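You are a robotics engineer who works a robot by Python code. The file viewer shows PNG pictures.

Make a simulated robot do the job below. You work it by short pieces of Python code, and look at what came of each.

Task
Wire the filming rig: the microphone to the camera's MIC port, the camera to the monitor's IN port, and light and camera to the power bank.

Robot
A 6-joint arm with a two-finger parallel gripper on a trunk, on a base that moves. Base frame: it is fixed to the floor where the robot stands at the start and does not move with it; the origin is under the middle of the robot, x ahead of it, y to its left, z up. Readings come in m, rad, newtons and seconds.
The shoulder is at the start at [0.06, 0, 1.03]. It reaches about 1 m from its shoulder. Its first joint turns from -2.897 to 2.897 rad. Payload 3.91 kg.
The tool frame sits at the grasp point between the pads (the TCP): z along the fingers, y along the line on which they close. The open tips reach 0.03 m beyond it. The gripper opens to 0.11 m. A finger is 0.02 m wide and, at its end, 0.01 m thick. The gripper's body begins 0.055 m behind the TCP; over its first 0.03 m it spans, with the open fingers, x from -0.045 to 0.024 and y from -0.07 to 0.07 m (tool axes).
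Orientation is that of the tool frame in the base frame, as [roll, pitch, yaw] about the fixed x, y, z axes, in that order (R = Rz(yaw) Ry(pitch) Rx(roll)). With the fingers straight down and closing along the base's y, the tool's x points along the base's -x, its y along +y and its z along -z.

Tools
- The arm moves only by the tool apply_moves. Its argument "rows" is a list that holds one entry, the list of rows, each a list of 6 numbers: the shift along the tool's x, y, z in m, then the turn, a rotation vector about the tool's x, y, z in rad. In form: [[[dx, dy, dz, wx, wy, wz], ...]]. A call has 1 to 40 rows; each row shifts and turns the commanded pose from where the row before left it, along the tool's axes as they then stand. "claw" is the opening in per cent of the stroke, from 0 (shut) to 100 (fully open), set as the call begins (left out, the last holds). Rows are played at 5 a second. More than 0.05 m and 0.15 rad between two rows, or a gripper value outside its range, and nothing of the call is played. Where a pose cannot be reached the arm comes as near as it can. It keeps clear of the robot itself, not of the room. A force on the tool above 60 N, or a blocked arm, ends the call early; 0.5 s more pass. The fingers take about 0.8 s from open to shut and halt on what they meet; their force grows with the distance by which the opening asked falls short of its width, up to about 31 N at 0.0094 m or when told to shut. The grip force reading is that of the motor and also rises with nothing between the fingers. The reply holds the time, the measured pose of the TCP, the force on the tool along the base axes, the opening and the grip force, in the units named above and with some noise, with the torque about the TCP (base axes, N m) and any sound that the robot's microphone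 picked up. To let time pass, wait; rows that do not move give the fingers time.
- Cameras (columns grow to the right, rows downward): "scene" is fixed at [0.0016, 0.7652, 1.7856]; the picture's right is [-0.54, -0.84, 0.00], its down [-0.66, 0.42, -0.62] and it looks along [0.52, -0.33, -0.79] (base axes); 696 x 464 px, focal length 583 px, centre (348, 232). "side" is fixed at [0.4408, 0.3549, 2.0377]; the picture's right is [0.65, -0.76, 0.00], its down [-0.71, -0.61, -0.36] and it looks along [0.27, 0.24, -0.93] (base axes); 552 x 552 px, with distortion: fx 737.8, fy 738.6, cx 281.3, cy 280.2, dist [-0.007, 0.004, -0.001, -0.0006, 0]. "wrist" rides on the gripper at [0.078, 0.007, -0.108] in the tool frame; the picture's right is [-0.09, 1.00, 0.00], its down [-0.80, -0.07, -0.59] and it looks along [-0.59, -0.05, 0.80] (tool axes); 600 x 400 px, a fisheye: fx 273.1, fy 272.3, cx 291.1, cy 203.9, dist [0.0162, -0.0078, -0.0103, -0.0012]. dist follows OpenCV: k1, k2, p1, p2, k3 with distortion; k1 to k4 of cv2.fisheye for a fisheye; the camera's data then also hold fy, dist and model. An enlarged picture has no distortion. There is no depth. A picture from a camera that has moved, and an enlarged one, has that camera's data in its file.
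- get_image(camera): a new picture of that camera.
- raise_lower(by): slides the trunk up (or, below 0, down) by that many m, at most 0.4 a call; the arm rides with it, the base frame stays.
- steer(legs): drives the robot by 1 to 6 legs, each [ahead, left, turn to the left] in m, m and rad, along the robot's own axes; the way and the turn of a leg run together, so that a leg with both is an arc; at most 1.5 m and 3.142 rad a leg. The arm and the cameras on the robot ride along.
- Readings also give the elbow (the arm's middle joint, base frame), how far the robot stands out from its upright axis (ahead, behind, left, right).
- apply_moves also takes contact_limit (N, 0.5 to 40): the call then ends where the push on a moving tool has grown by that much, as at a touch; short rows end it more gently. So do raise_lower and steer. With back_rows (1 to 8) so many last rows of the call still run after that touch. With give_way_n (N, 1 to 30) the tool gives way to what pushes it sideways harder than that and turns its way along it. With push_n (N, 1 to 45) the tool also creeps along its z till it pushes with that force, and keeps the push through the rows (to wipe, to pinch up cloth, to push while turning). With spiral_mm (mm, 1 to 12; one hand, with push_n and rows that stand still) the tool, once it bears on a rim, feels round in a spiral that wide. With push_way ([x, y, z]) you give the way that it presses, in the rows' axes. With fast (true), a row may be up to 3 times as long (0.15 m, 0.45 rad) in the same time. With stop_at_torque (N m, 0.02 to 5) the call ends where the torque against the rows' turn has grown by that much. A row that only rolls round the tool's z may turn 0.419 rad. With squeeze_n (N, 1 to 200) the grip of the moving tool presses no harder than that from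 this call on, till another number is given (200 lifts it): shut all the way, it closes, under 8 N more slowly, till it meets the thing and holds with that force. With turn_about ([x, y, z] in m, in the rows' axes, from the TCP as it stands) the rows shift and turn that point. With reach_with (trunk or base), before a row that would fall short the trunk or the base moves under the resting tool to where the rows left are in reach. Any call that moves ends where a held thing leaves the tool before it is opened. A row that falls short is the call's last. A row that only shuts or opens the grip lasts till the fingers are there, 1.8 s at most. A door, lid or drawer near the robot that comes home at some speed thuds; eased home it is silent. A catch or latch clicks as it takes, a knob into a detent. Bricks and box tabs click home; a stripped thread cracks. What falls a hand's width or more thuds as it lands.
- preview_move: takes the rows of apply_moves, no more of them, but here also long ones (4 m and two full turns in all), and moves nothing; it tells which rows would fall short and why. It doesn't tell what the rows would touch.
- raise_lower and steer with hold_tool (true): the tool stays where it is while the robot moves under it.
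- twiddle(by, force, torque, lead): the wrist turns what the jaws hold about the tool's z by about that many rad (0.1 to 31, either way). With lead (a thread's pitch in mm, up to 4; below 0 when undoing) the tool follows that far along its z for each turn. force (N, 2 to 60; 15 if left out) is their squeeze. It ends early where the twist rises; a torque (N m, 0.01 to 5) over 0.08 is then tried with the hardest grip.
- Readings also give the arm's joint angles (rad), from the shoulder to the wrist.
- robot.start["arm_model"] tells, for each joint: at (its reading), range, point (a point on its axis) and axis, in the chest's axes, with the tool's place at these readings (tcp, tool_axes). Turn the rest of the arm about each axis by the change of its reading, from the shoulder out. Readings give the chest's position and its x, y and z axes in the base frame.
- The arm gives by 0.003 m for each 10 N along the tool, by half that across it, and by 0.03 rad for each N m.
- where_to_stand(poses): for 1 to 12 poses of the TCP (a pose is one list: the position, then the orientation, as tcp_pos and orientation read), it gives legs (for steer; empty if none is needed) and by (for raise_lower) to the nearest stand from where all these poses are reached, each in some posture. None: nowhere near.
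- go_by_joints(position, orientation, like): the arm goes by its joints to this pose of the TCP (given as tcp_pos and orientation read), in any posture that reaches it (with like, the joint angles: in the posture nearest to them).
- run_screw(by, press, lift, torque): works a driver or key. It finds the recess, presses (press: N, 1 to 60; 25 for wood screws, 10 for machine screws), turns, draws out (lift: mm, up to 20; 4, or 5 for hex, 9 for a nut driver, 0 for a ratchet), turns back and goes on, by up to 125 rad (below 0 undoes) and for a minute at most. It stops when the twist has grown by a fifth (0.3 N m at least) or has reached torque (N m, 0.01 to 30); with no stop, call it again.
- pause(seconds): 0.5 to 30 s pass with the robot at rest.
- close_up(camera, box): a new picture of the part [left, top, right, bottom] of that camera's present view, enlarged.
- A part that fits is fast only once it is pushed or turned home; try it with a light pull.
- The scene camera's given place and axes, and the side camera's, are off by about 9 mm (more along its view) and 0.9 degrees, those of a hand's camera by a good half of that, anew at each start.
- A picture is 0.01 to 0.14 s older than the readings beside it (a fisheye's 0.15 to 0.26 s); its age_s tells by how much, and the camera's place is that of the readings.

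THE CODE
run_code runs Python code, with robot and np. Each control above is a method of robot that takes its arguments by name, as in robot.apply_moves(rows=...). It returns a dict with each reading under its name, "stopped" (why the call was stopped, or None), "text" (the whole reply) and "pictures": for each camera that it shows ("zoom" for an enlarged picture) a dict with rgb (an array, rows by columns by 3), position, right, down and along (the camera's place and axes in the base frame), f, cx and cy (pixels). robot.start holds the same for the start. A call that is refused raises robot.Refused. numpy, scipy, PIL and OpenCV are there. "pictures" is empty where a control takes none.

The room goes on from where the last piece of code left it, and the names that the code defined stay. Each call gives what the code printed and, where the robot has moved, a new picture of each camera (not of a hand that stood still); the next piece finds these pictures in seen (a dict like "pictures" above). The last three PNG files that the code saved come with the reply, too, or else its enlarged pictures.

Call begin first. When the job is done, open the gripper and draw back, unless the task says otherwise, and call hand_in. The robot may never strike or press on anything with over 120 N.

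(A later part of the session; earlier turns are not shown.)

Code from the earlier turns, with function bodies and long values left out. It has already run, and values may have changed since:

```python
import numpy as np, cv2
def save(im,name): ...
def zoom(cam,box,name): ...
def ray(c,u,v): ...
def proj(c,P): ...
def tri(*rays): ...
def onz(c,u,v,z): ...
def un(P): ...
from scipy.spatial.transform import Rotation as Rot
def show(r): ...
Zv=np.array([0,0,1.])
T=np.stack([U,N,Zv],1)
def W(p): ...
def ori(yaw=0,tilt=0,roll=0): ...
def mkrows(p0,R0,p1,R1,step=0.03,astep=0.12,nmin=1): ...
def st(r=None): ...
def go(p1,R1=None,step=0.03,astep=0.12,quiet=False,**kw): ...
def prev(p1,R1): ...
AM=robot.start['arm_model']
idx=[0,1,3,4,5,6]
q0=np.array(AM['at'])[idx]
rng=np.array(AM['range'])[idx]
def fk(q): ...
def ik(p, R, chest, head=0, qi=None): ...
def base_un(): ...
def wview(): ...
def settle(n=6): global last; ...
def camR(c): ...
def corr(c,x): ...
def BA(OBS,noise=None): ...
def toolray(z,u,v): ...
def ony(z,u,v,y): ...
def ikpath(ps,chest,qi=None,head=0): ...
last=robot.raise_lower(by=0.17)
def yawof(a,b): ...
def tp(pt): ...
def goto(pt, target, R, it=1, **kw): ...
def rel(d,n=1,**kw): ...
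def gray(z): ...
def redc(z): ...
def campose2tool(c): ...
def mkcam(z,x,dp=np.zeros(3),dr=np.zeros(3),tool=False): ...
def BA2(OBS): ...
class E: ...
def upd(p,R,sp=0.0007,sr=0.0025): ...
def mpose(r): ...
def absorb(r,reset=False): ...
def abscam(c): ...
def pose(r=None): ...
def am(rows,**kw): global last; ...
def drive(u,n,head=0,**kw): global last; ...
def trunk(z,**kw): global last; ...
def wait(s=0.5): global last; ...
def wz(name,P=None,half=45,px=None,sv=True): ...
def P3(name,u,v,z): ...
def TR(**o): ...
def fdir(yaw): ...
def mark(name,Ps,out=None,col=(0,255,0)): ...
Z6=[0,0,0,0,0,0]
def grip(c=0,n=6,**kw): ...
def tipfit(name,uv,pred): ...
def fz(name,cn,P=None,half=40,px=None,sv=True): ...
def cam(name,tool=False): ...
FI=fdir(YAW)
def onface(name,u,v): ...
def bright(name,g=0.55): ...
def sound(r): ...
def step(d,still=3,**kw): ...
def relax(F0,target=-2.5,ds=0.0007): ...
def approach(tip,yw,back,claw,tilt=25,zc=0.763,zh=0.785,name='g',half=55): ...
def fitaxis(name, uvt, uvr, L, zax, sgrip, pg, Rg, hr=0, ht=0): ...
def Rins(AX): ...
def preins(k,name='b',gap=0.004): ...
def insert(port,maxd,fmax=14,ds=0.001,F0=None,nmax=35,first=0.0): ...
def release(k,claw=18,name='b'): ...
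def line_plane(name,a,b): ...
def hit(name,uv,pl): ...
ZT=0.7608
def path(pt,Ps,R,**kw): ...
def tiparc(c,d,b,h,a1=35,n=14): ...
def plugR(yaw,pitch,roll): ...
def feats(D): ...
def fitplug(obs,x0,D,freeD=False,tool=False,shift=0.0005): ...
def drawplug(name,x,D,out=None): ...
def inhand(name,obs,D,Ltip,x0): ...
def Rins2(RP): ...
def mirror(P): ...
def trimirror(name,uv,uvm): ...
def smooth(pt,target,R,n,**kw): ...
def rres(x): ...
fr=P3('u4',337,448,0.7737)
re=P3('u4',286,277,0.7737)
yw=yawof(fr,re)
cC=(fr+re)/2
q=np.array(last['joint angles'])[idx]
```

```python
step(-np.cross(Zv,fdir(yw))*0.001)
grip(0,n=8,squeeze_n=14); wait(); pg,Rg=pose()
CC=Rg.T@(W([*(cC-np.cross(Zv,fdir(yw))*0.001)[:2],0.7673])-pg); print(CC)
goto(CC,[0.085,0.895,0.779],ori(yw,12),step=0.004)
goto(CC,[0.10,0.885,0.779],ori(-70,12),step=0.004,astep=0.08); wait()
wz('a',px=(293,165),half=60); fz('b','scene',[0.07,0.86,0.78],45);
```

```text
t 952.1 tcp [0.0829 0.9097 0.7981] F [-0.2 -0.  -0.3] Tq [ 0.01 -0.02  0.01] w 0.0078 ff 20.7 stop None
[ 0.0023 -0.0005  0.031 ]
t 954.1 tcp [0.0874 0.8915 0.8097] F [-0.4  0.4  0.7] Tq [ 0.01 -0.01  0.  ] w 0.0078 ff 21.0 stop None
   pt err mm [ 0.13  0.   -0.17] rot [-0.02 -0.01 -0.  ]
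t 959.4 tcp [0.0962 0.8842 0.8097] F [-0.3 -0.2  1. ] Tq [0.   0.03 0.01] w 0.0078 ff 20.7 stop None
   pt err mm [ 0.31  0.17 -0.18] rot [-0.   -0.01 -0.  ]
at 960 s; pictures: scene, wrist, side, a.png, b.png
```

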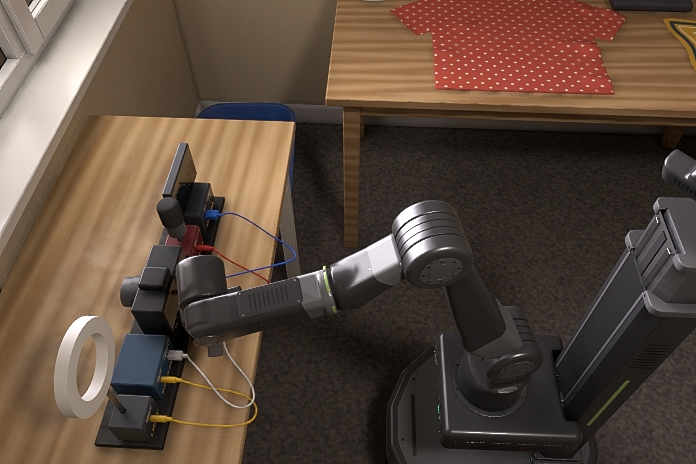

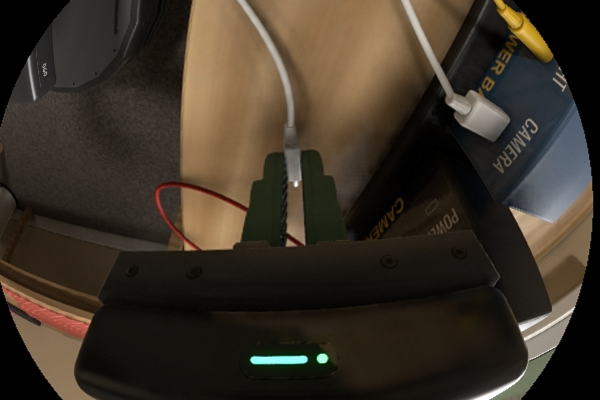

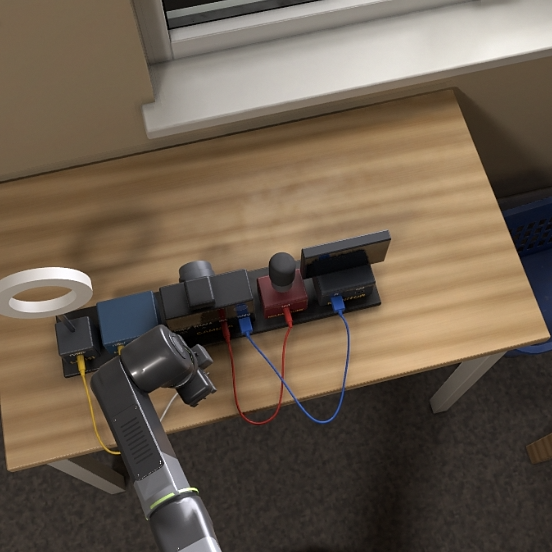

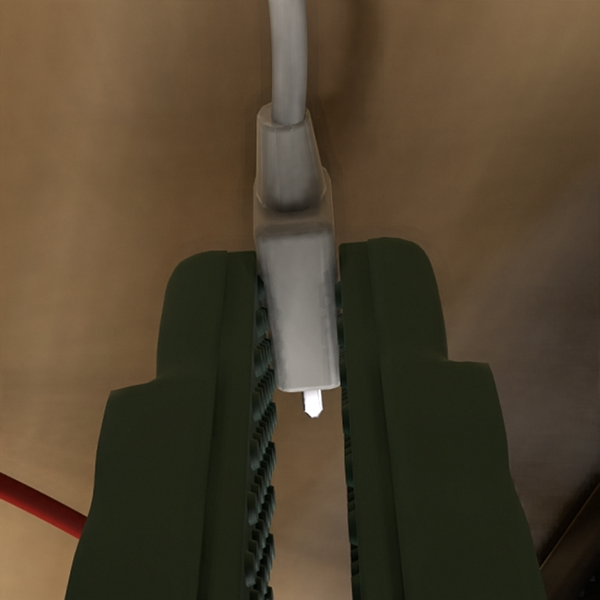

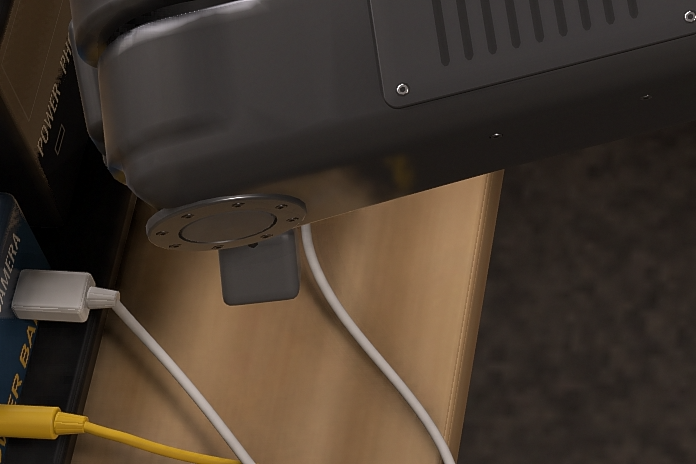

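```python
RR=ori(-70,12,47)
goto(CC,[0.10,0.888,0.781],RR,step=0.004,astep=0.06)
OC=np.array([0.010,-0.014,0.029]); print(tp(OC),tp([0.024,-0.053,-0.055]),tp([-0.024,-0.053,-0.055]),last['joint angles'])
dz=ZT+0.0028-tp(OC)[2]; rel([0,0,dz],5,contact_limit=4); print(tp(OC),tp(CC))
z1=wz('a',px=(293,165),half=50,sv=False)['rgb']
grip(11,squeeze_n=200); wait(0.5)
z2=wz('a',px=(293,165),half=50,sv=False)['rgb']
save(np.hstack([z1,z2]),'a.png'); fz('b','side',tp(CC),20);
```

```text
t 963.1 tcp [0.1035 0.8656 0.8025] F [ 0.6  0.2 -1.1] Tq [-0.01  0.01  0.02] w 0.0078 ff 20.9 stop None
   pt err mm [-0.21 -0.03  0.08] rot [ 0.    0.03 -0.01]
[0.0956 0.8763 0.7715] [0.0952 0.7862 0.797 ] [0.1419 0.7954 0.8038] [-0.171, 0.321, 0.0, 1.778, -0.368, 0.216, 1.815]
t 964.5 tcp [0.1037 0.8657 0.7947] F [0.5 0.6 0.2] Tq [-0.03  0.   -0.03] w 0.0078 ff 21.2 stop None
[0.0958 0.8763 0.7637] [0.0999 0.888  0.7733]
t 966.3 tcp [0.1039 0.8656 0.7948] F [-0.3 -0.7  0.1] Tq [0.02 0.02 0.01] w 0.0124 ff 0.0 stop None
at 967 s; pictures: scene, wrist, side, a.png, b.png
```

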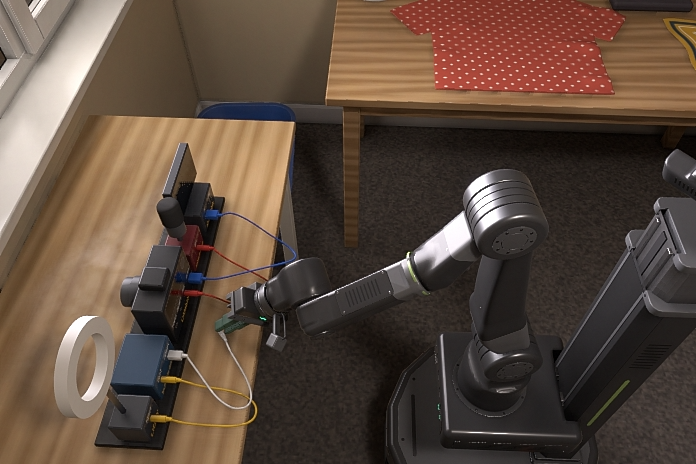

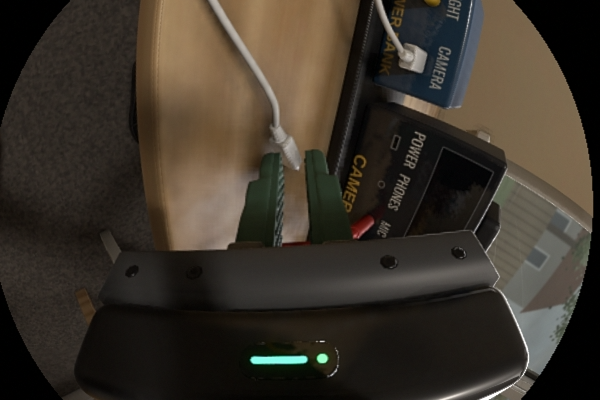

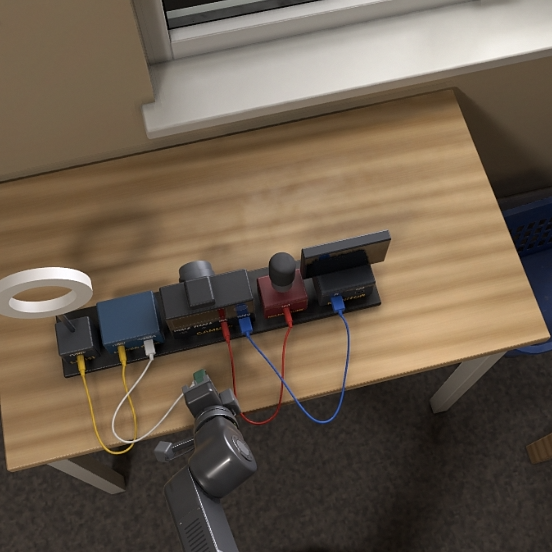

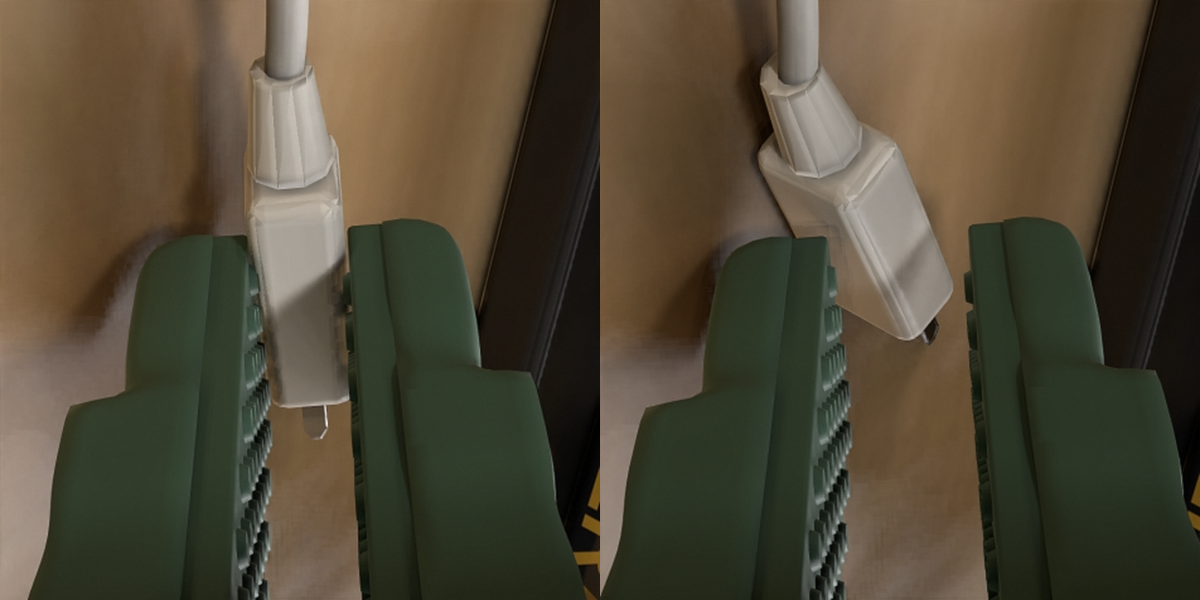

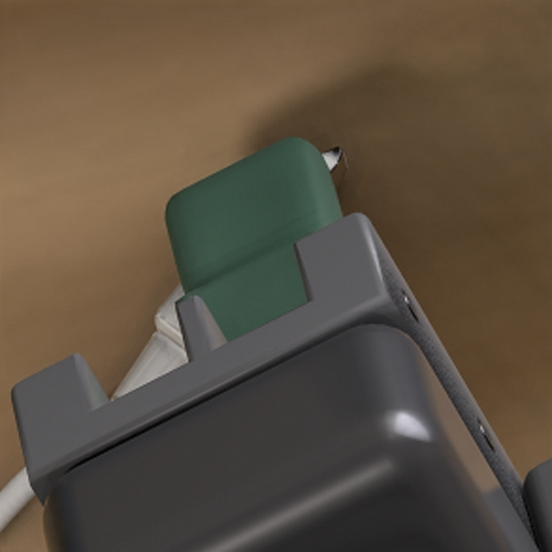

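```python
p,R=pose(); print(un(p),R)
```

```text
[0.104  0.8657 0.795 ] [[-0.9032  0.1815  0.3888]
 [ 0.4056  0.657   0.6355]
 [-0.1401  0.7317 -0.667 ]]
at 967 s; pictures: none, as the robot has not moved
```

```python
p,R=pose()
z=un(R[:,2]); print(z)
rel(-z*0.006+Zv*0.002,3)
rel(-z*0.015+Zv*0.008,3)
rel(Zv*0.03,3)
c=np.array([0.095,0.888,ZT+0.005]); yw=-60
go(c+fdir(yw)*0.02+[0,0,0.085],ori(yw,0),claw=30); wait(0.7)
wz('h1',c,45); bright('h1')
```

```text
[-0.05    0.7433 -0.667 ]
t 967.9 tcp [0.1041 0.8613 0.801 ] F [0.3 0.3 0.7] Tq [-0.   -0.03 -0.03] w 0.0124 ff 0.2 stop None
t 969.0 tcp [0.105  0.8501 0.8189] F [-0.5  0.9 -0.8] Tq [ 0.04  0.04 -0.01] w 0.0124 ff 0.1 stop None
t 970.1 tcp [0.1049 0.8502 0.8489] F [-0.2  0.7 -0.4] Tq [ 0.01 -0.02 -0.02] w 0.0124 ff 0.1 stop None
t 972.2 tcp [0.1125 0.8981 0.8507] F [ 0.3 -0.4 -0.3] Tq [0.   0.01 0.06] w 0.0328 ff 0.0 stop None
   err [ 0.1322  0.1203 -0.0818] [-0.    0.02  0.02]
at 973 s; pictures: scene, wrist, side, h1.png
```

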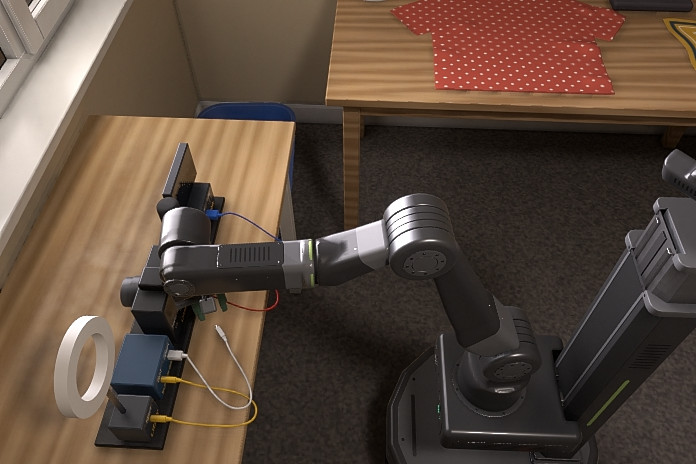

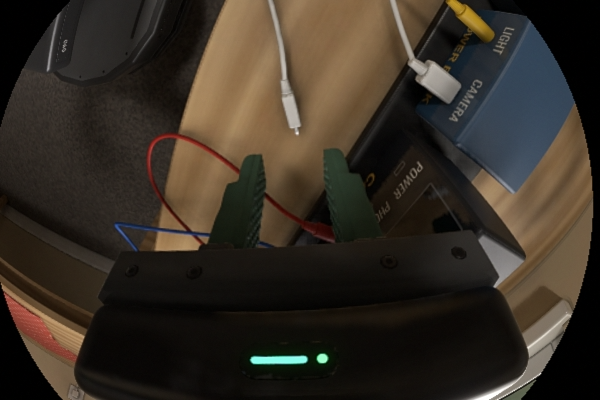

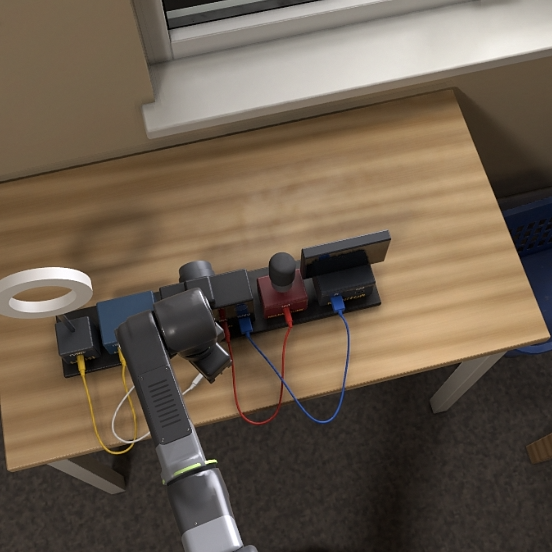

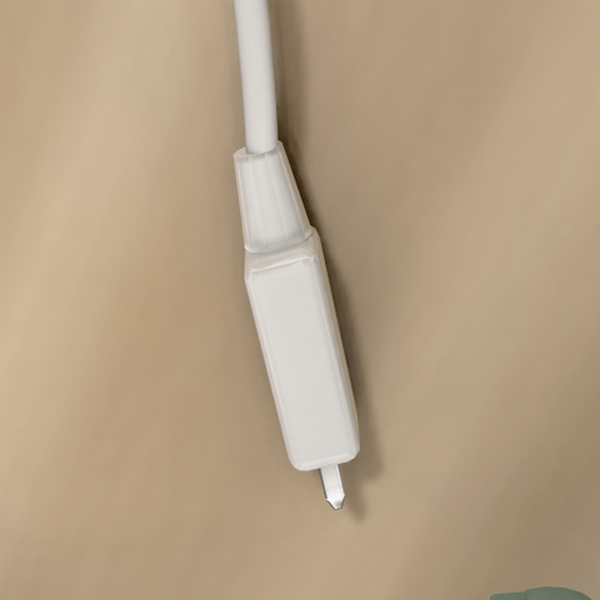

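```python
go([0.10,0.86,0.93],ori(0,0)); wait(0.7)
wz('w1',np.array([0.03,0.87,0.77]),110)
fz('s1','scene',np.array([0.03,0.87,0.78]),65)
fz('d1','side',np.array([0.03,0.87,0.78]),65)
```

```text
t 975.1 tcp [0.0997 0.8602 0.9298] F [ 0.   0.5 -0.4] Tq [ 0.    0.   -0.01] w 0.0328 ff 0.0 stop None
   err [-0.2856  0.2347 -0.1567] [-0.01 -0.    0.03]
at 976 s; pictures: scene, wrist, side, w1.png, s1.png, d1.png
```

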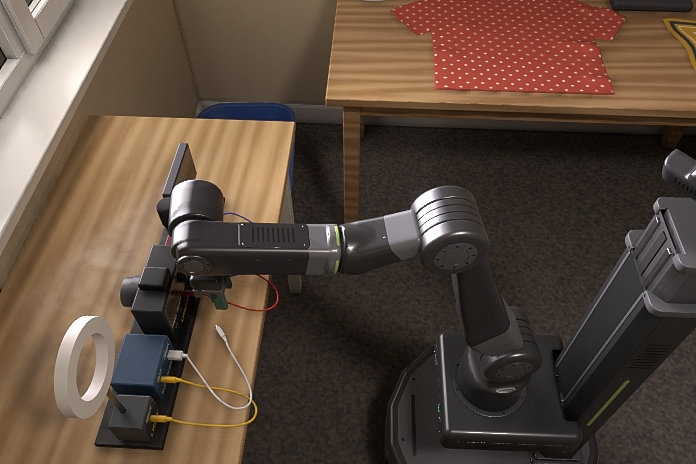

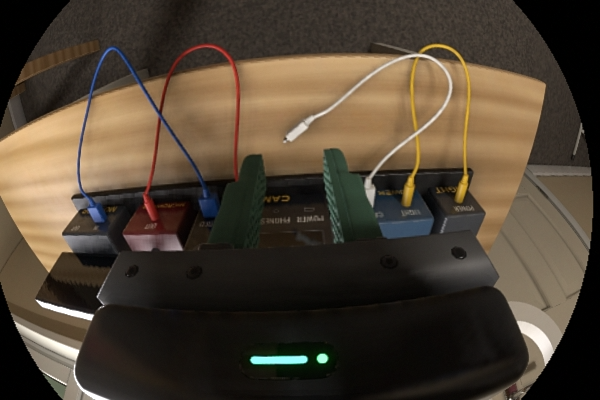

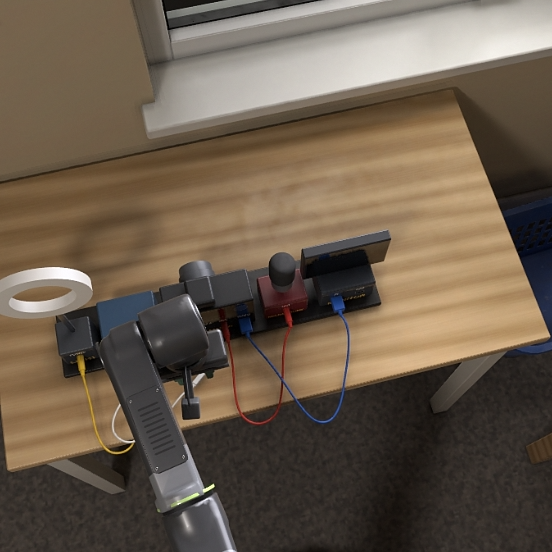

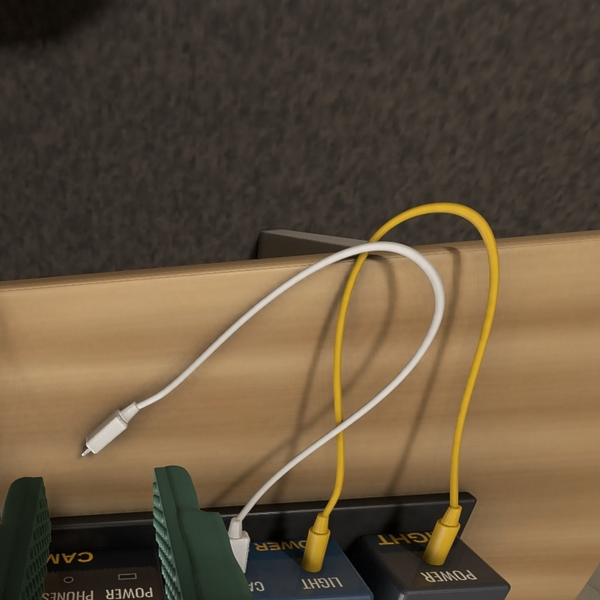

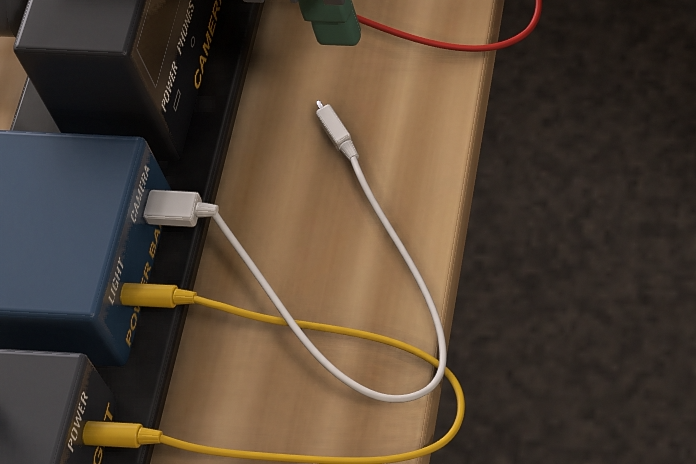

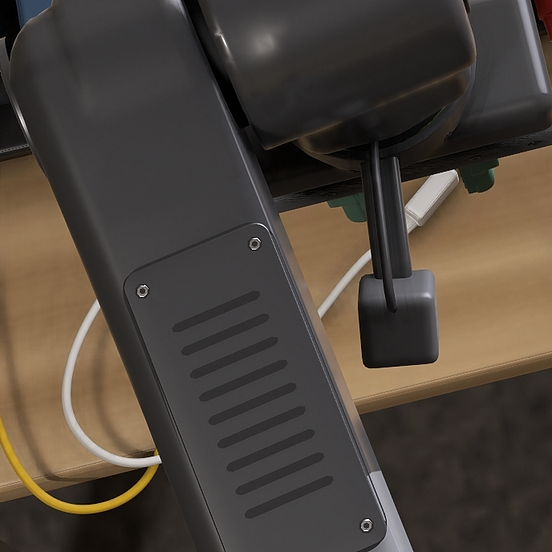

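```python
from scipy.interpolate import splprep,splev
sp=np.array([(216,213),(240,250),(268,288),(293,325),(325,362),(360,388),(395,398),(425,391),(441,370),(440,335),(425,290),(400,245),(375,205),(360,177),(353,157)],float)
wp=np.array([(238,519),(255,497),(290,466),(338,430),(380,398),(415,358),(438,315),(438,285),(420,258),(385,246),(350,251),(305,273),(260,305),(210,350),(170,388),(137,406)],float)
def dense(P,n=400):
    tck,_=splprep(P.T,s=len(P)*1.0,k=3); return np.array(splev(np.linspace(0,1,n),tck)).T
sd,wd=dense(sp,120),dense(wp,400)
rs=[ray(cam('s1'),*x) for x in sd]; rw=[ray(cam('w1'),*x) for x in wd]
# signed ray distance matrix + DTW
Os,Ds=np.array([r[0] for r in rs]),np.array([r[1] for r in rs]); Ow,Dw=np.array([r[0] for r in rw]),np.array([r[1] for r in rw])
X=np.cross(Ds[:,None],Dw[None]); X/=np.linalg.norm(X,axis=2,keepdims=True)
C=np.abs(X@(Os[0]-Ow[0]))
A=np.full(C.shape,np.inf);A[0,0]=0;Bk=np.zeros(C.shape,int)
for i in range(1,len(sd)):
    for j in range(len(wd)):
        lo=max(0,j-9); k=np.arange(lo,j+1); cc=A[i-1,k]+2e-5*(j-k-3.3)**2
        m=np.argmin(cc);A[i,j]=cc[m]+C[i,j];Bk[i,j]=k[m]
j=len(wd)-1;pts=[]
for i in range(len(sd)-1,-1,-1):
    pts.append(un(tri(rs[i],rw[j])[0])); j=Bk[i,j]
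pts=np.array(pts[::-1]); print(pts[::8].round(3)); 
tck,_=splprep(pts.T,s=len(pts)*0.0012**2); cv=np.array(splev(np.linspace(0,1,60),tck)).T
print('len',np.linalg.norm(np.diff(cv,axis=0),axis=1).sum())
def holo(cv,t0,t1):
    ts=[t0]+list(np.diff(cv,axis=0))+[t1]; ts=[t/np.linalg.norm(t) for t in ts]; m=np.array([0,0,1.])
    for a,b in zip(ts[:-1],ts[1:]):
        x=np.cross(a,b);s=np.linalg.norm(x)
        if s>1e-9: m=Rot.from_rotvec(x/s*np.arctan2(s,a@b)).apply(m)
    right=np.cross(ts[-1],[0,0,1.]); return np.degrees(np.arctan2(m@right,m[2]))
print('natural roll',holo(cv,-FI,fdir(-48)))
```

```text
[[ 0.027  0.934  0.803]
 [ 0.013  0.921  0.797]
 [-0.002  0.908  0.794]
 [-0.018  0.894  0.794]
 [-0.034  0.88   0.795]
 [-0.047  0.864  0.795]
 [-0.058  0.847  0.792]
 [-0.06   0.831  0.785]
 [-0.051  0.817  0.776]
 [-0.028  0.813  0.761]
 [-0.006  0.821  0.757]
 [ 0.011  0.83   0.761]
 [ 0.027  0.841  0.766]
 [ 0.043  0.854  0.768]
 [ 0.061  0.867  0.769]]
len 0.31660856497370327
natural roll 48.846176485115755
at 976 s; pictures: none, as the robot has not moved
```

```python
zt=ZT+0.013
fr=P3('h1',324,463,zt); bk=P3('h1',283,265,zt); print(fr,bk,np.linalg.norm(fr-bk),yawof(bk,fr))
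print(P3('h1',292,463,zt),P3('h1',356,455,zt))
print(last.keys()); print(last['text'])
```

```text
[0.1073 0.8969 0.7738] [0.0884 0.8826 0.7738] 0.0236751405490899 127.00407922009424
[0.109  0.8933 0.7738] [0.1048 0.9    0.7738]
dict_keys(['stopped', 'text', 'clock', 'tcp_pos', 'orientation', 'ft_force', 'mean force', 'ft_torque', 'width', 'finger_force', 'joint angles', 'elbow', 'trunk travel left (down, up)', 'robot x, y, heading', 'stands out', 'chest position', 'chest axes', 'pictures'])
clock: 975.8
tcp_pos: [0.5784, 0.6458, 0.9293]
orientation: [-3.14, 0.0, -2.185]
ft_force: [1.0, -0.1, 0.0]
mean force: [0.28, -0.04, -0.16]
ft_torque: [-0.01, -0.01, 0.01]
width: 0.0328
finger_force: 0.0
joint angles: [-0.157, 0.524, 0.0, 0.862, 0.0, 1.756, 0.161]
elbow: [0.3608, 0.3459, 1.1199]
trunk travel left (down, up): [-0.135, 0.405]
robot x, y, heading: [0.2504, 0.1434, 0.96]
stands out: [0.644, 0.28, 0.28, 0.28]
chest position: [0.2505, 0.1423, 0.7196]
chest axes: [[0.5758, 0.8176, -0.0012], [-0.8176, 0.5758, -0.0002], [0.0005, 0.0011, 1.0]]
at 976 s; pictures: none, as the robot has not moved
```

```python
ch=un(np.array(last['chest position'])); print(ch)
qi=np.array(last['joint angles']); print(q0, rng)
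q=q0.copy()
for p,R in [([0.098,0.89,0.80],ori(-53,8)),([0.125,0.865,0.81],ori(-10,8,0)),([0.11,0.865,0.80],ori(-10,8,-20)),([0.105,0.865,0.795],ori(-10,8,-42))]:
    q,e=ik(np.array(p),R,ch,0,q); print(q.round(2),round(e,4))
```

```text
[0.1222 0.2609 0.7196]
[ 0.0126  0.3286  1.3603 -0.0002  1.4526 -0.0126] [[-2.8623  2.8623]
 [-1.4661  2.0595]
 [ 0.0349  2.6529]
 [-2.8623  2.8623]
 [-2.0071  2.0071]
 [-3.002   3.002 ]]
[-2.61  0.84  1.15 -0.44  1.49  3.  ] 0.2455
[-2.36 -0.08  1.35 -0.21  1.9   2.34] 0.0574
[-2.86 -0.5   1.65 -0.05  2.01  2.79] 0.1389
[-2.86 -0.78  1.82  0.11  2.01  2.75] 0.2334
at 976 s; pictures: none, as the robot has not moved
```

```python
print(AM)
```

```text
{'at': [0.01257, 0.32865, 0.0, 1.36031, -0.00017, 1.45264, -0.01257], 'range': [[-2.86234, 2.86234], [-1.46608, 2.05949], [0.0, 0.0], [0.03491, 2.6529], [-2.86234, 2.86234], [-2.00713, 2.00713], [-3.00197, 3.00197]], 'point': [[0.0594, 0.0001, -0.1798], [0.0592, 0.0001, 0.0002], [0.1008, -0.0004, 0.1223], [0.1504, -0.001, 0.4234], [0.2589, -0.0024, 0.3602], [0.5012, -0.0705, 0.3315], [0.5013, -0.0705, 0.2615]], 'axis': [[0.0008, -0.0001, -1.0], [0.0125, 0.9999, -0.0001], [0.0, 0.0, 0.0], [0.0125, 0.9999, -0.0001], [0.993, -0.0124, -0.1172], [0.0125, 0.9999, -0.0002], [0.0007, -0.0002, -1.0]], 'slides': [False, False, False, False, False, False, False], 'tcp': [0.5014, -0.0706, 0.1265], 'tool_axes': [[-1.0, 0.0, -0.0007], [0.0, 1.0, -0.0002], [0.0007, -0.0002, -1.0]]}
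at 976 s; pictures: none, as the robot has not moved
```

```python
pts=np.array(AM['point'])[[0,1,3,4,5,6]]
q=qi[[0,1,3,4,5,6]]
a,B,_=fk(q); print(a, T.T@0 if False else '', un(np.array(last['chest position'])+np.array(last['chest axes']).T@a))
for p,R in [([0.098,0.89,0.80],ori(-53,8)),([0.125,0.865,0.81],ori(-10,8,0)),([0.11,0.865,0.80],ori(-10,8,-20)),([0.105,0.865,0.795],ori(-10,8,-42))]:
    q,e=ik(np.array(p),R,ch,0,q); print(q.round(2),round(e,4))
    _,_,P=fk(q); print('   ',[un(np.array(last['chest position'])+np.array(last['chest axes']).T@x).round(3) for x in P[2:]])
```

```text
[0.5976 0.0194 0.2098]  [0.101  0.8587 0.9287]
[-0.2   0.6   1.13 -0.13  1.35  1.15] 0.0
    [array([0.081, 0.519, 1.102]), array([0.059, 0.622, 1.034]), array([0.073, 0.873, 1.002]), array([0.081, 0.879, 0.933])]
[-0.13  0.51  1.23 -0.04  1.27  0.31] 0.0
    [array([0.1  , 0.485, 1.12 ]), array([0.086, 0.589, 1.051]), array([0.118, 0.837, 1.012]), array([0.12 , 0.847, 0.943])]
[-0.27  0.57  1.26 -0.38  1.35  0.52] 0.0
    [array([0.07 , 0.504, 1.108]), array([0.043, 0.599, 1.03 ]), array([0.035, 0.849, 0.99 ]), array([0.06 , 0.855, 0.925])]
[-0.37  0.67  1.28 -0.69  1.51  0.65] 0.0
    [array([0.038, 0.534, 1.087]), array([0.006, 0.616, 0.998]), array([-0.035,  0.86 ,  0.945]), array([0.012, 0.862, 0.894])]
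at 976 s; pictures: none, as the robot has not moved
```

```python
TPc=[0,0,0.03]
yw=-53; c=(fr+bk)/2; g=c-fdir(yw)*0.003
Rg0=ori(yw,10)
goto(TPc,[g[0],g[1],ZT+0.06],Rg0,claw=18,step=0.02)
goto(TPc,[g[0],g[1],ZT+0.022],Rg0,step=0.006,contact_limit=4); wait(0.5)
wz('g',c,45); mark('g',[fr,bk,np.array([g[0],g[1],zt])])
```

```text
t 977.9 tcp [0.0912 0.8851 0.8503] F [-0.   0.2  0.4] Tq [0.02 0.   0.01] w 0.0202 ff 0.0 stop None
   pt err mm [-0.07  0.27 -0.07] rot [ 0.   -0.02  0.  ]
t 979.9 tcp [0.0912 0.885  0.8127] F [-0.4  0.2  0.6] Tq [0.02 0.01 0.03] w 0.0202 ff 0.2 stop None
   pt err mm [-0.14  0.23  0.37] rot [ 0.   -0.02  0.02]
at 980 s; pictures: scene, wrist, side, g.png
```

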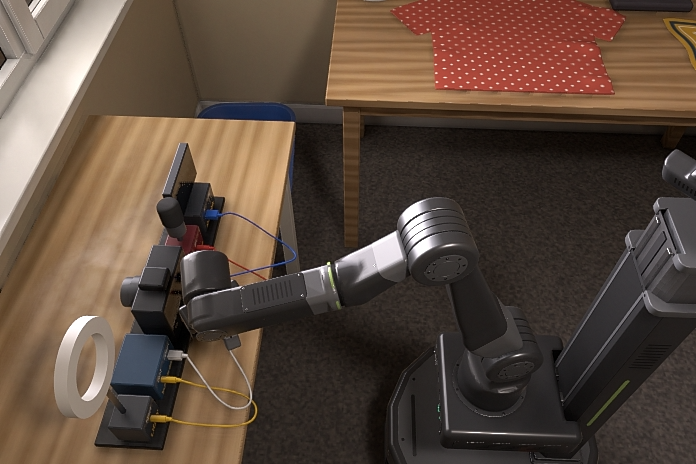

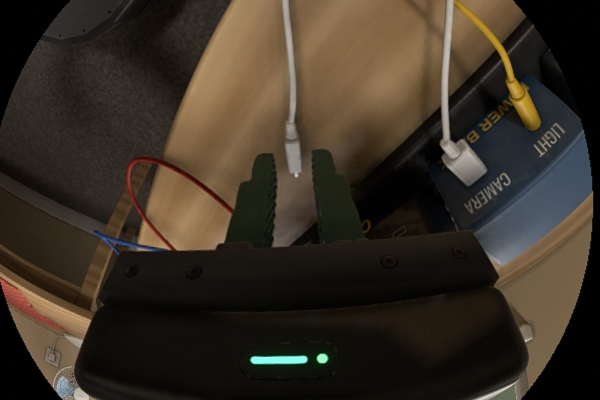

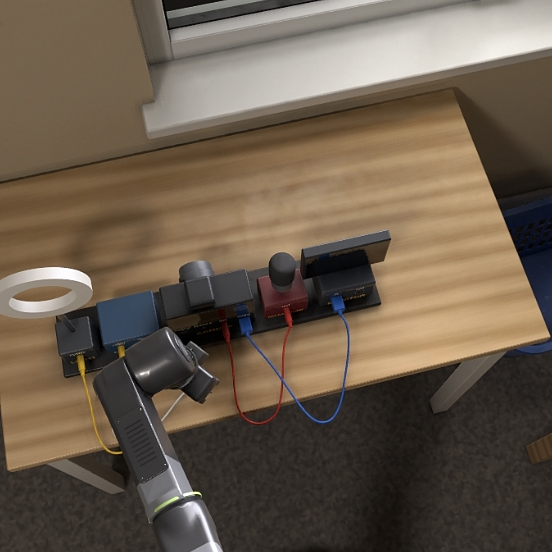

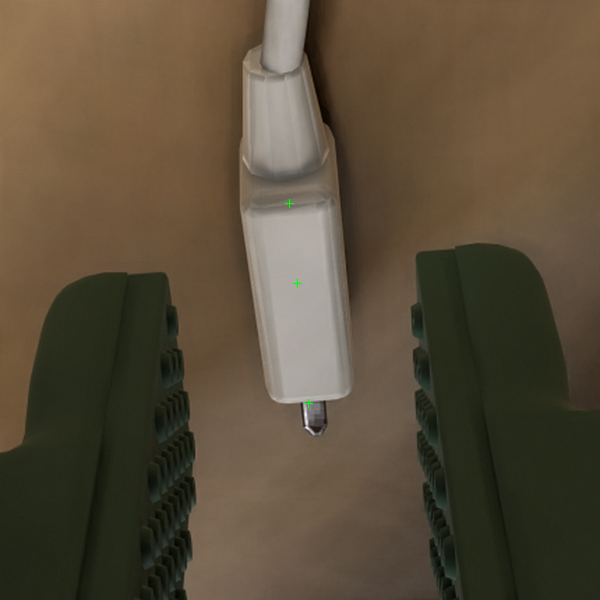

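```python
goto(TPc,[g[0],g[1],ZT+0.0078],Rg0,step=0.004,contact_limit=4); wait(0.5)
r=am([Z6]*8,claw=0,squeeze_n=10); st(); wait(0.5)
pg,Rg=pose()
rel(Zv*0.012,4); wait(0.5)
wz('g2',px=(293,165),half=45)
```

```text
t 981.6 tcp [0.0915 0.8848 0.7982] F [-1.  -0.7  0.3] Tq [ 0.   -0.02  0.01] w 0.0202 ff 0.1 stop None
   pt err mm [0.17 0.05 0.04] rot [ 0.   -0.02  0.  ]
t 984.7 tcp [0.0916 0.8849 0.7983] F [-0.2  0.2 -0.1] Tq [-0.02 -0.01  0.01] w 0.0086 ff 8.4 stop None
t 986.3 tcp [0.0915 0.8847 0.8106] F [ 1.  -0.5  0.7] Tq [-0.01  0.01 -0.01] w 0.0086 ff 8.7 stop None
at 987 s; pictures: scene, wrist, side, g2.png
```

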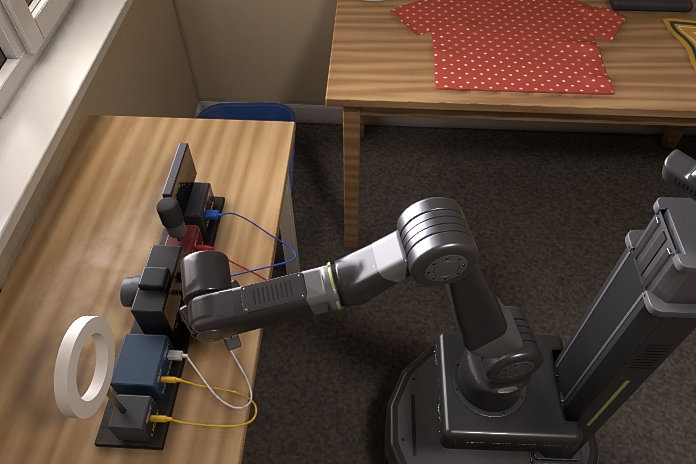

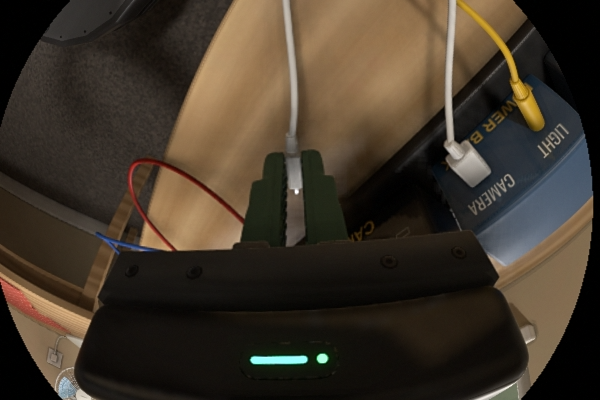

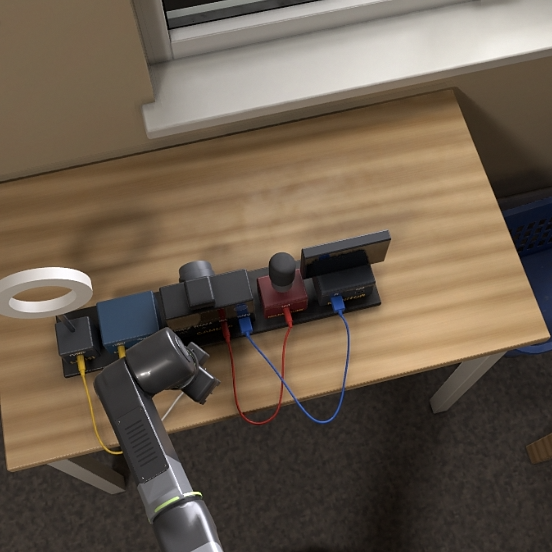

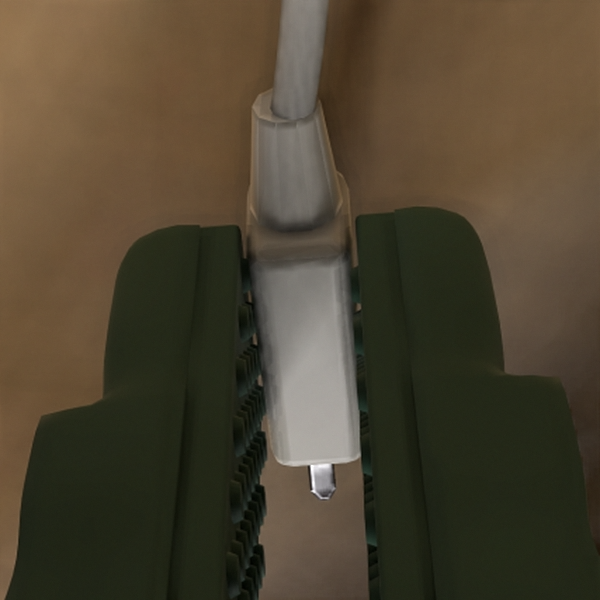

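```python
goto(TPc,[0.115,0.872,ZT+0.03],ori(-45,10),step=0.005,astep=0.04)
goto(TPc,[0.124,0.870,ZT+0.03],ori(-14,10),step=0.005,astep=0.05)
goto(TPc,[0.124,0.870,ZT+0.03],ori(-14,10,-25),step=0.005,astep=0.05); wait(0.5)
fz('s1','scene',np.array([0.07,0.87,0.79]),75)
```

```text
t 988.5 tcp [0.1113 0.8683 0.8202] F [-0.1 -0.8  0. ] Tq [ 0.03 -0.02 -0.01] w 0.0086 ff 8.3 stop None
   pt err mm [-0.01  0.   -0.11] rot [-0.03 -0.01  0.01]
t 991.1 tcp [0.1228 0.8652 0.8205] F [-0.3  0.1  0.3] Tq [-0.02  0.02 -0.03] w 0.0086 ff 8.7 stop None
   pt err mm [0.09 0.23 0.2 ] rot [-0.01  0.01 -0.  ]
t 993.2 tcp [0.1104 0.8679 0.8176] F [ 0.8 -0.4 -0.9] Tq [-0.01 -0.06  0.  ] w 0.0086 ff 8.3 stop None
   pt err mm [-0.2  -0.04  0.  ] rot [-0.03 -0.   -0.01]
at 994 s; pictures: scene, wrist, side, s1.png
```

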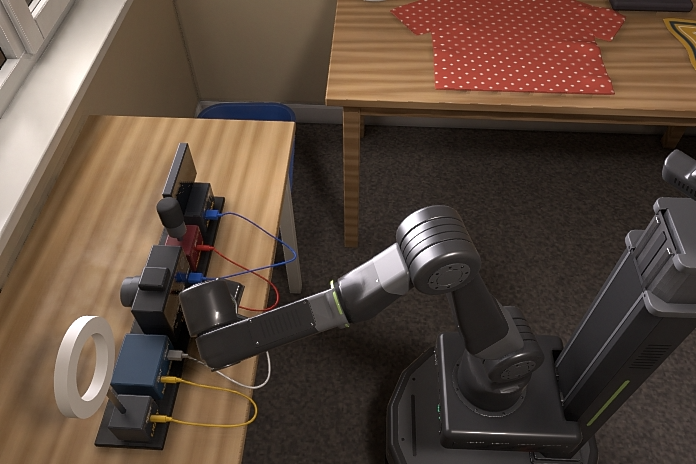

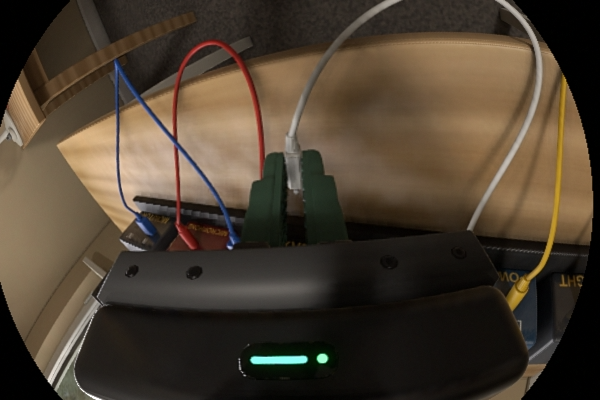

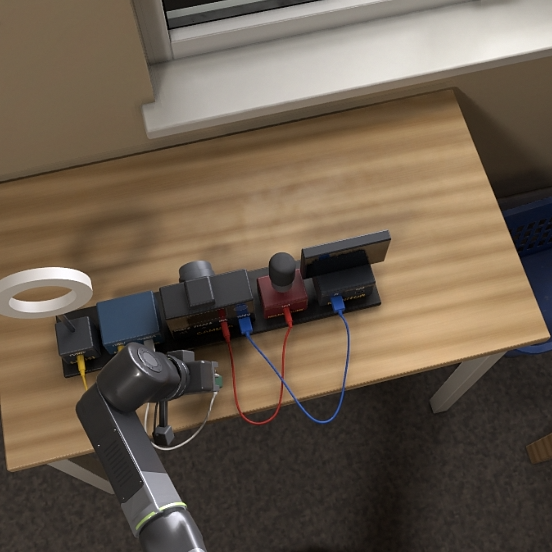

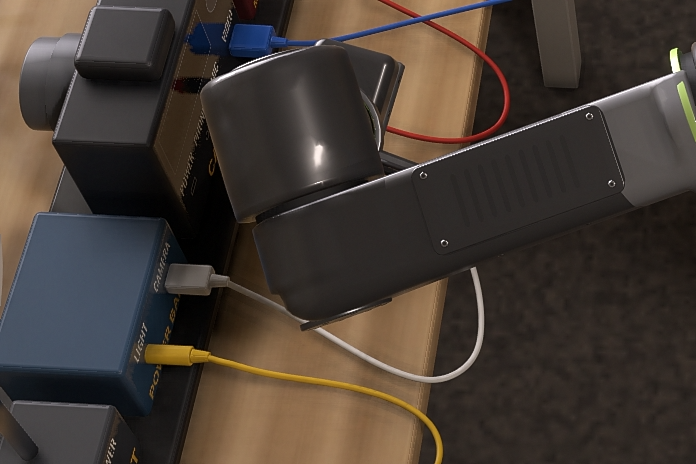

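```python
RR=ori(-14,10,-42)
goto(TPc,[0.126,0.873,ZT+0.03],RR,step=0.005,astep=0.05)
goto(TPc,[0.126,0.873,ZT+0.015],RR,step=0.003,contact_limit=3); F0=wait(1)
print(F0, tp([0.01,-0.0135,0.03])[2]-ZT, tp([0.01,0.0135,0.03])[2]-ZT)
wz('g2',px=(293,165),half=45); fz('d1','side',np.array([0.126,0.873,0.77]),30)
```

```text
t 995.4 tcp [0.1057 0.8728 0.8127] F [-0.   0.7 -0.5] Tq [ 0.04 -0.01 -0.02] w 0.0086 ff 8.2 stop None
   pt err mm [ 0.16  0.04 -0.01] rot [ 0.01 -0.   -0.03]
t 996.9 tcp [0.1054 0.8724 0.7978] F [0.2 0.5 0.1] Tq [0.   0.03 0.02] w 0.0086 ff 8.6 stop None
   pt err mm [-0.12 -0.29  0.02] rot [ 0.   -0.   -0.02]
[-0.034  0.221 -0.4  ] 0.02276460731730412 0.004698353291395896
at 998 s; pictures: scene, wrist, side, g2.png, d1.png
```

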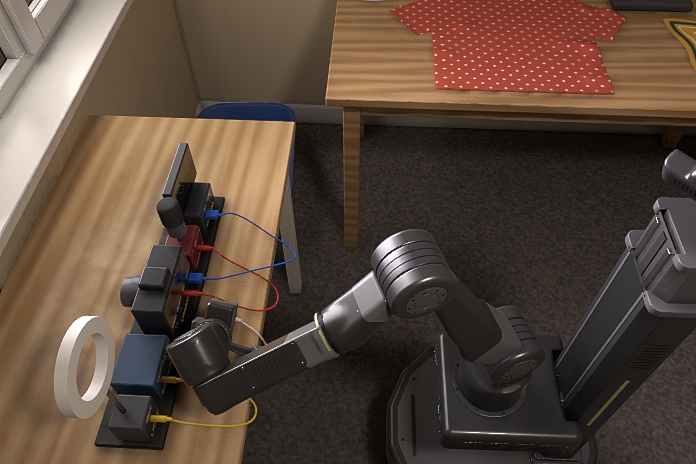

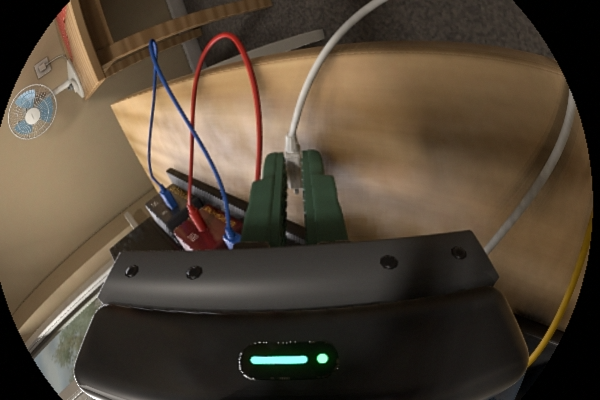

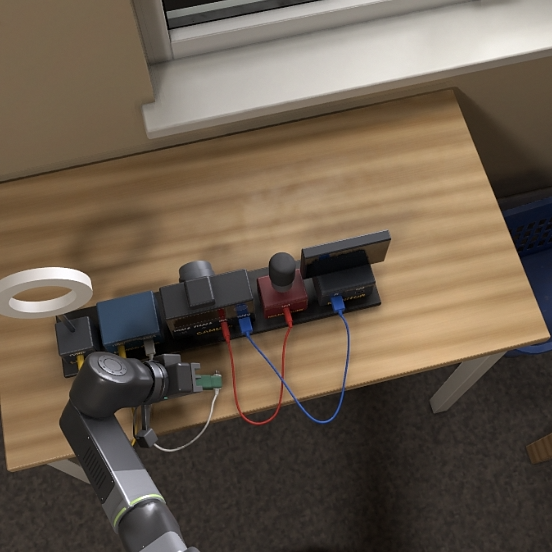

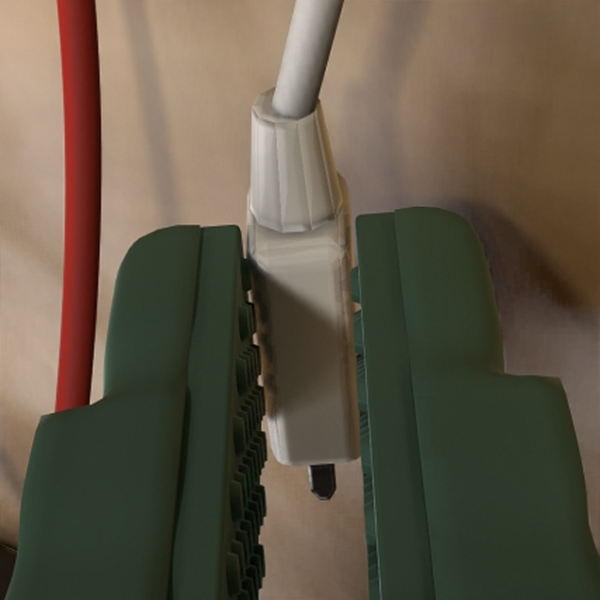

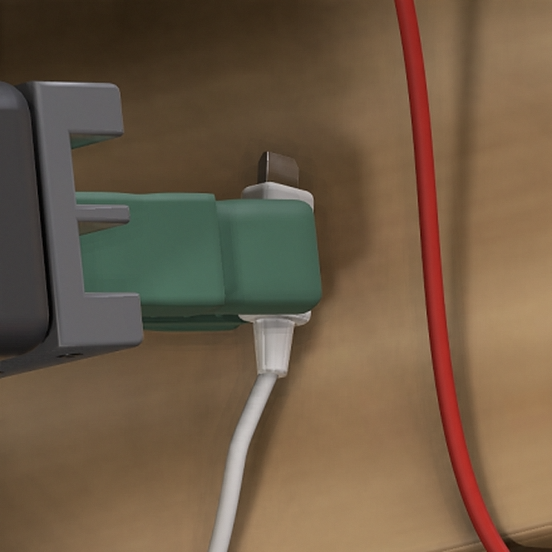

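```python
for i in range(8):
    F,r=step(-Zv*(0.002 if i==0 else 0.001),still=4)
    print(i,(F-F0).round(2),(tp(TPc)[2]-ZT)*1000,r['width'])
    if (F-F0)[2]>1.0: break
wz('g2',px=(293,165),half=45); fz('d1','side',np.array([0.126,0.873,0.77]),30)
```

```text
0 [0.1  0.56 0.7 ] 13.19143126224831 0.0086
1 [-0.08  0.8   0.5 ] 12.155636887859478 0.0086
2 [-0.64  0.04 -0.2 ] 11.213730746378658 0.0086
3 [-0.59  0.32  0.4 ] 10.338132629811202 0.0086
4 [-1.73 -2.57  5.4 ] 9.451544115137157 0.0086
at 1003 s; pictures: scene, wrist, side, g2.png, d1.png
```

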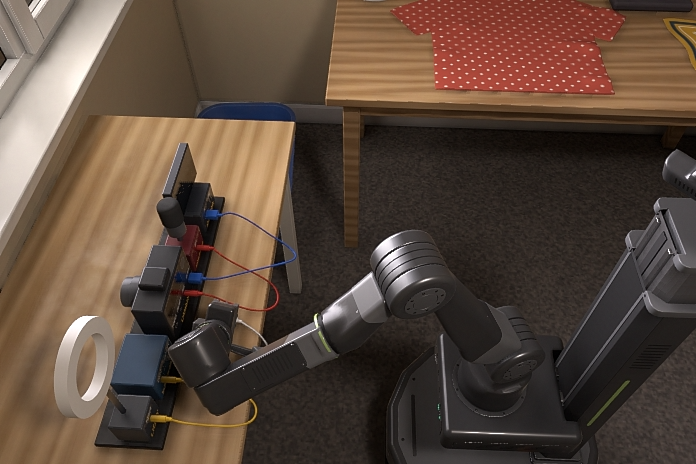

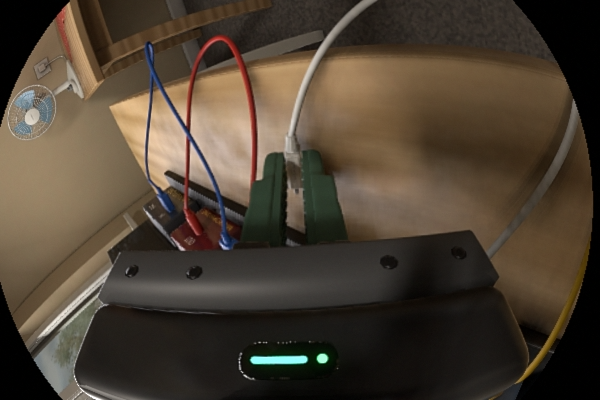

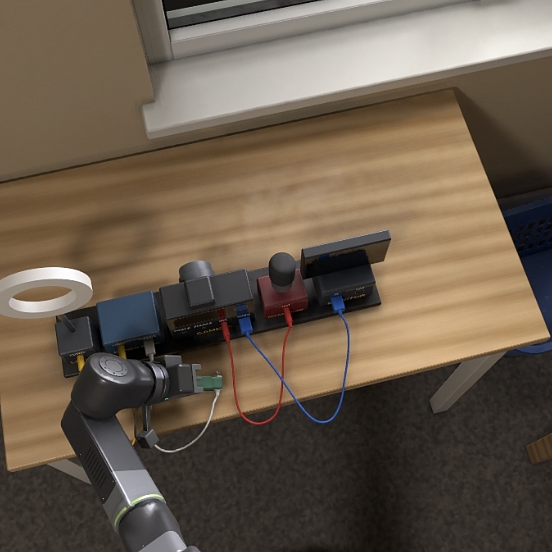

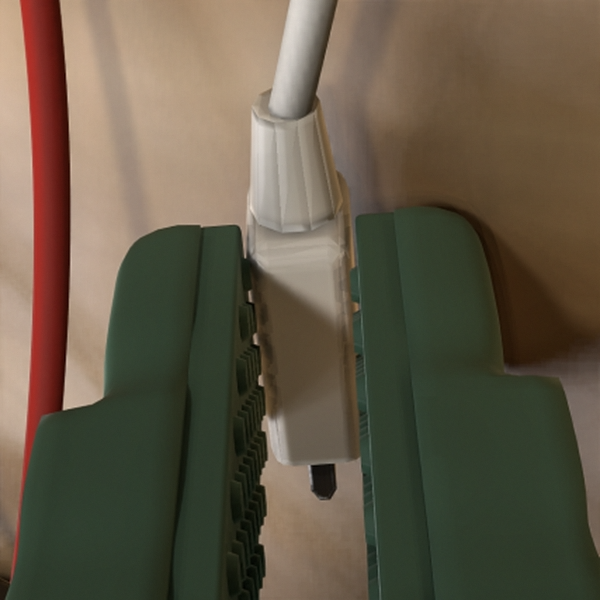

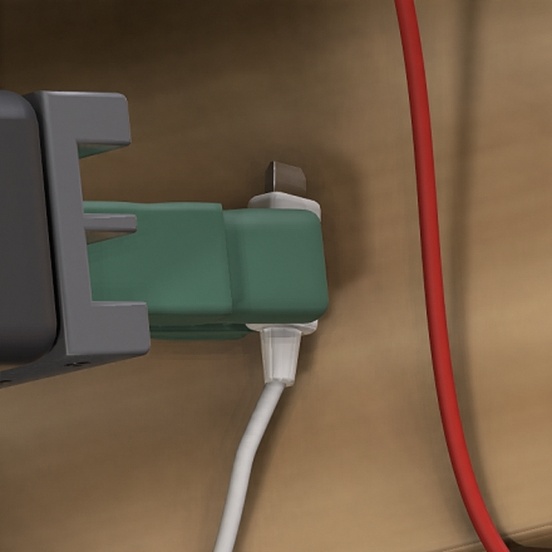

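```python
F,r=step(Zv*0.0022,still=4); print(F-F0,(tp(TPc)[2]-ZT)*1000)
r=am([Z6]*6,claw=11,squeeze_n=200); st(); print(wait(1)-F0)
wz('g2',px=(293,165),half=45); fz('d1','side',np.array([0.126,0.873,0.77]),30)
```

```text
[ 0.9282 -0.4454 -0.3   ] 11.714450281203547
t 1005.8 tcp [0.1054 0.8724 0.7945] F [ 1.8 -0.3  2.5] Tq [-0.03 -0.08 -0.03] w 0.0117 ff 0.0 stop None
[ 1.8939 -0.2516  2.7   ]
at 1007 s; pictures: scene, wrist, side, g2.png, d1.png
```

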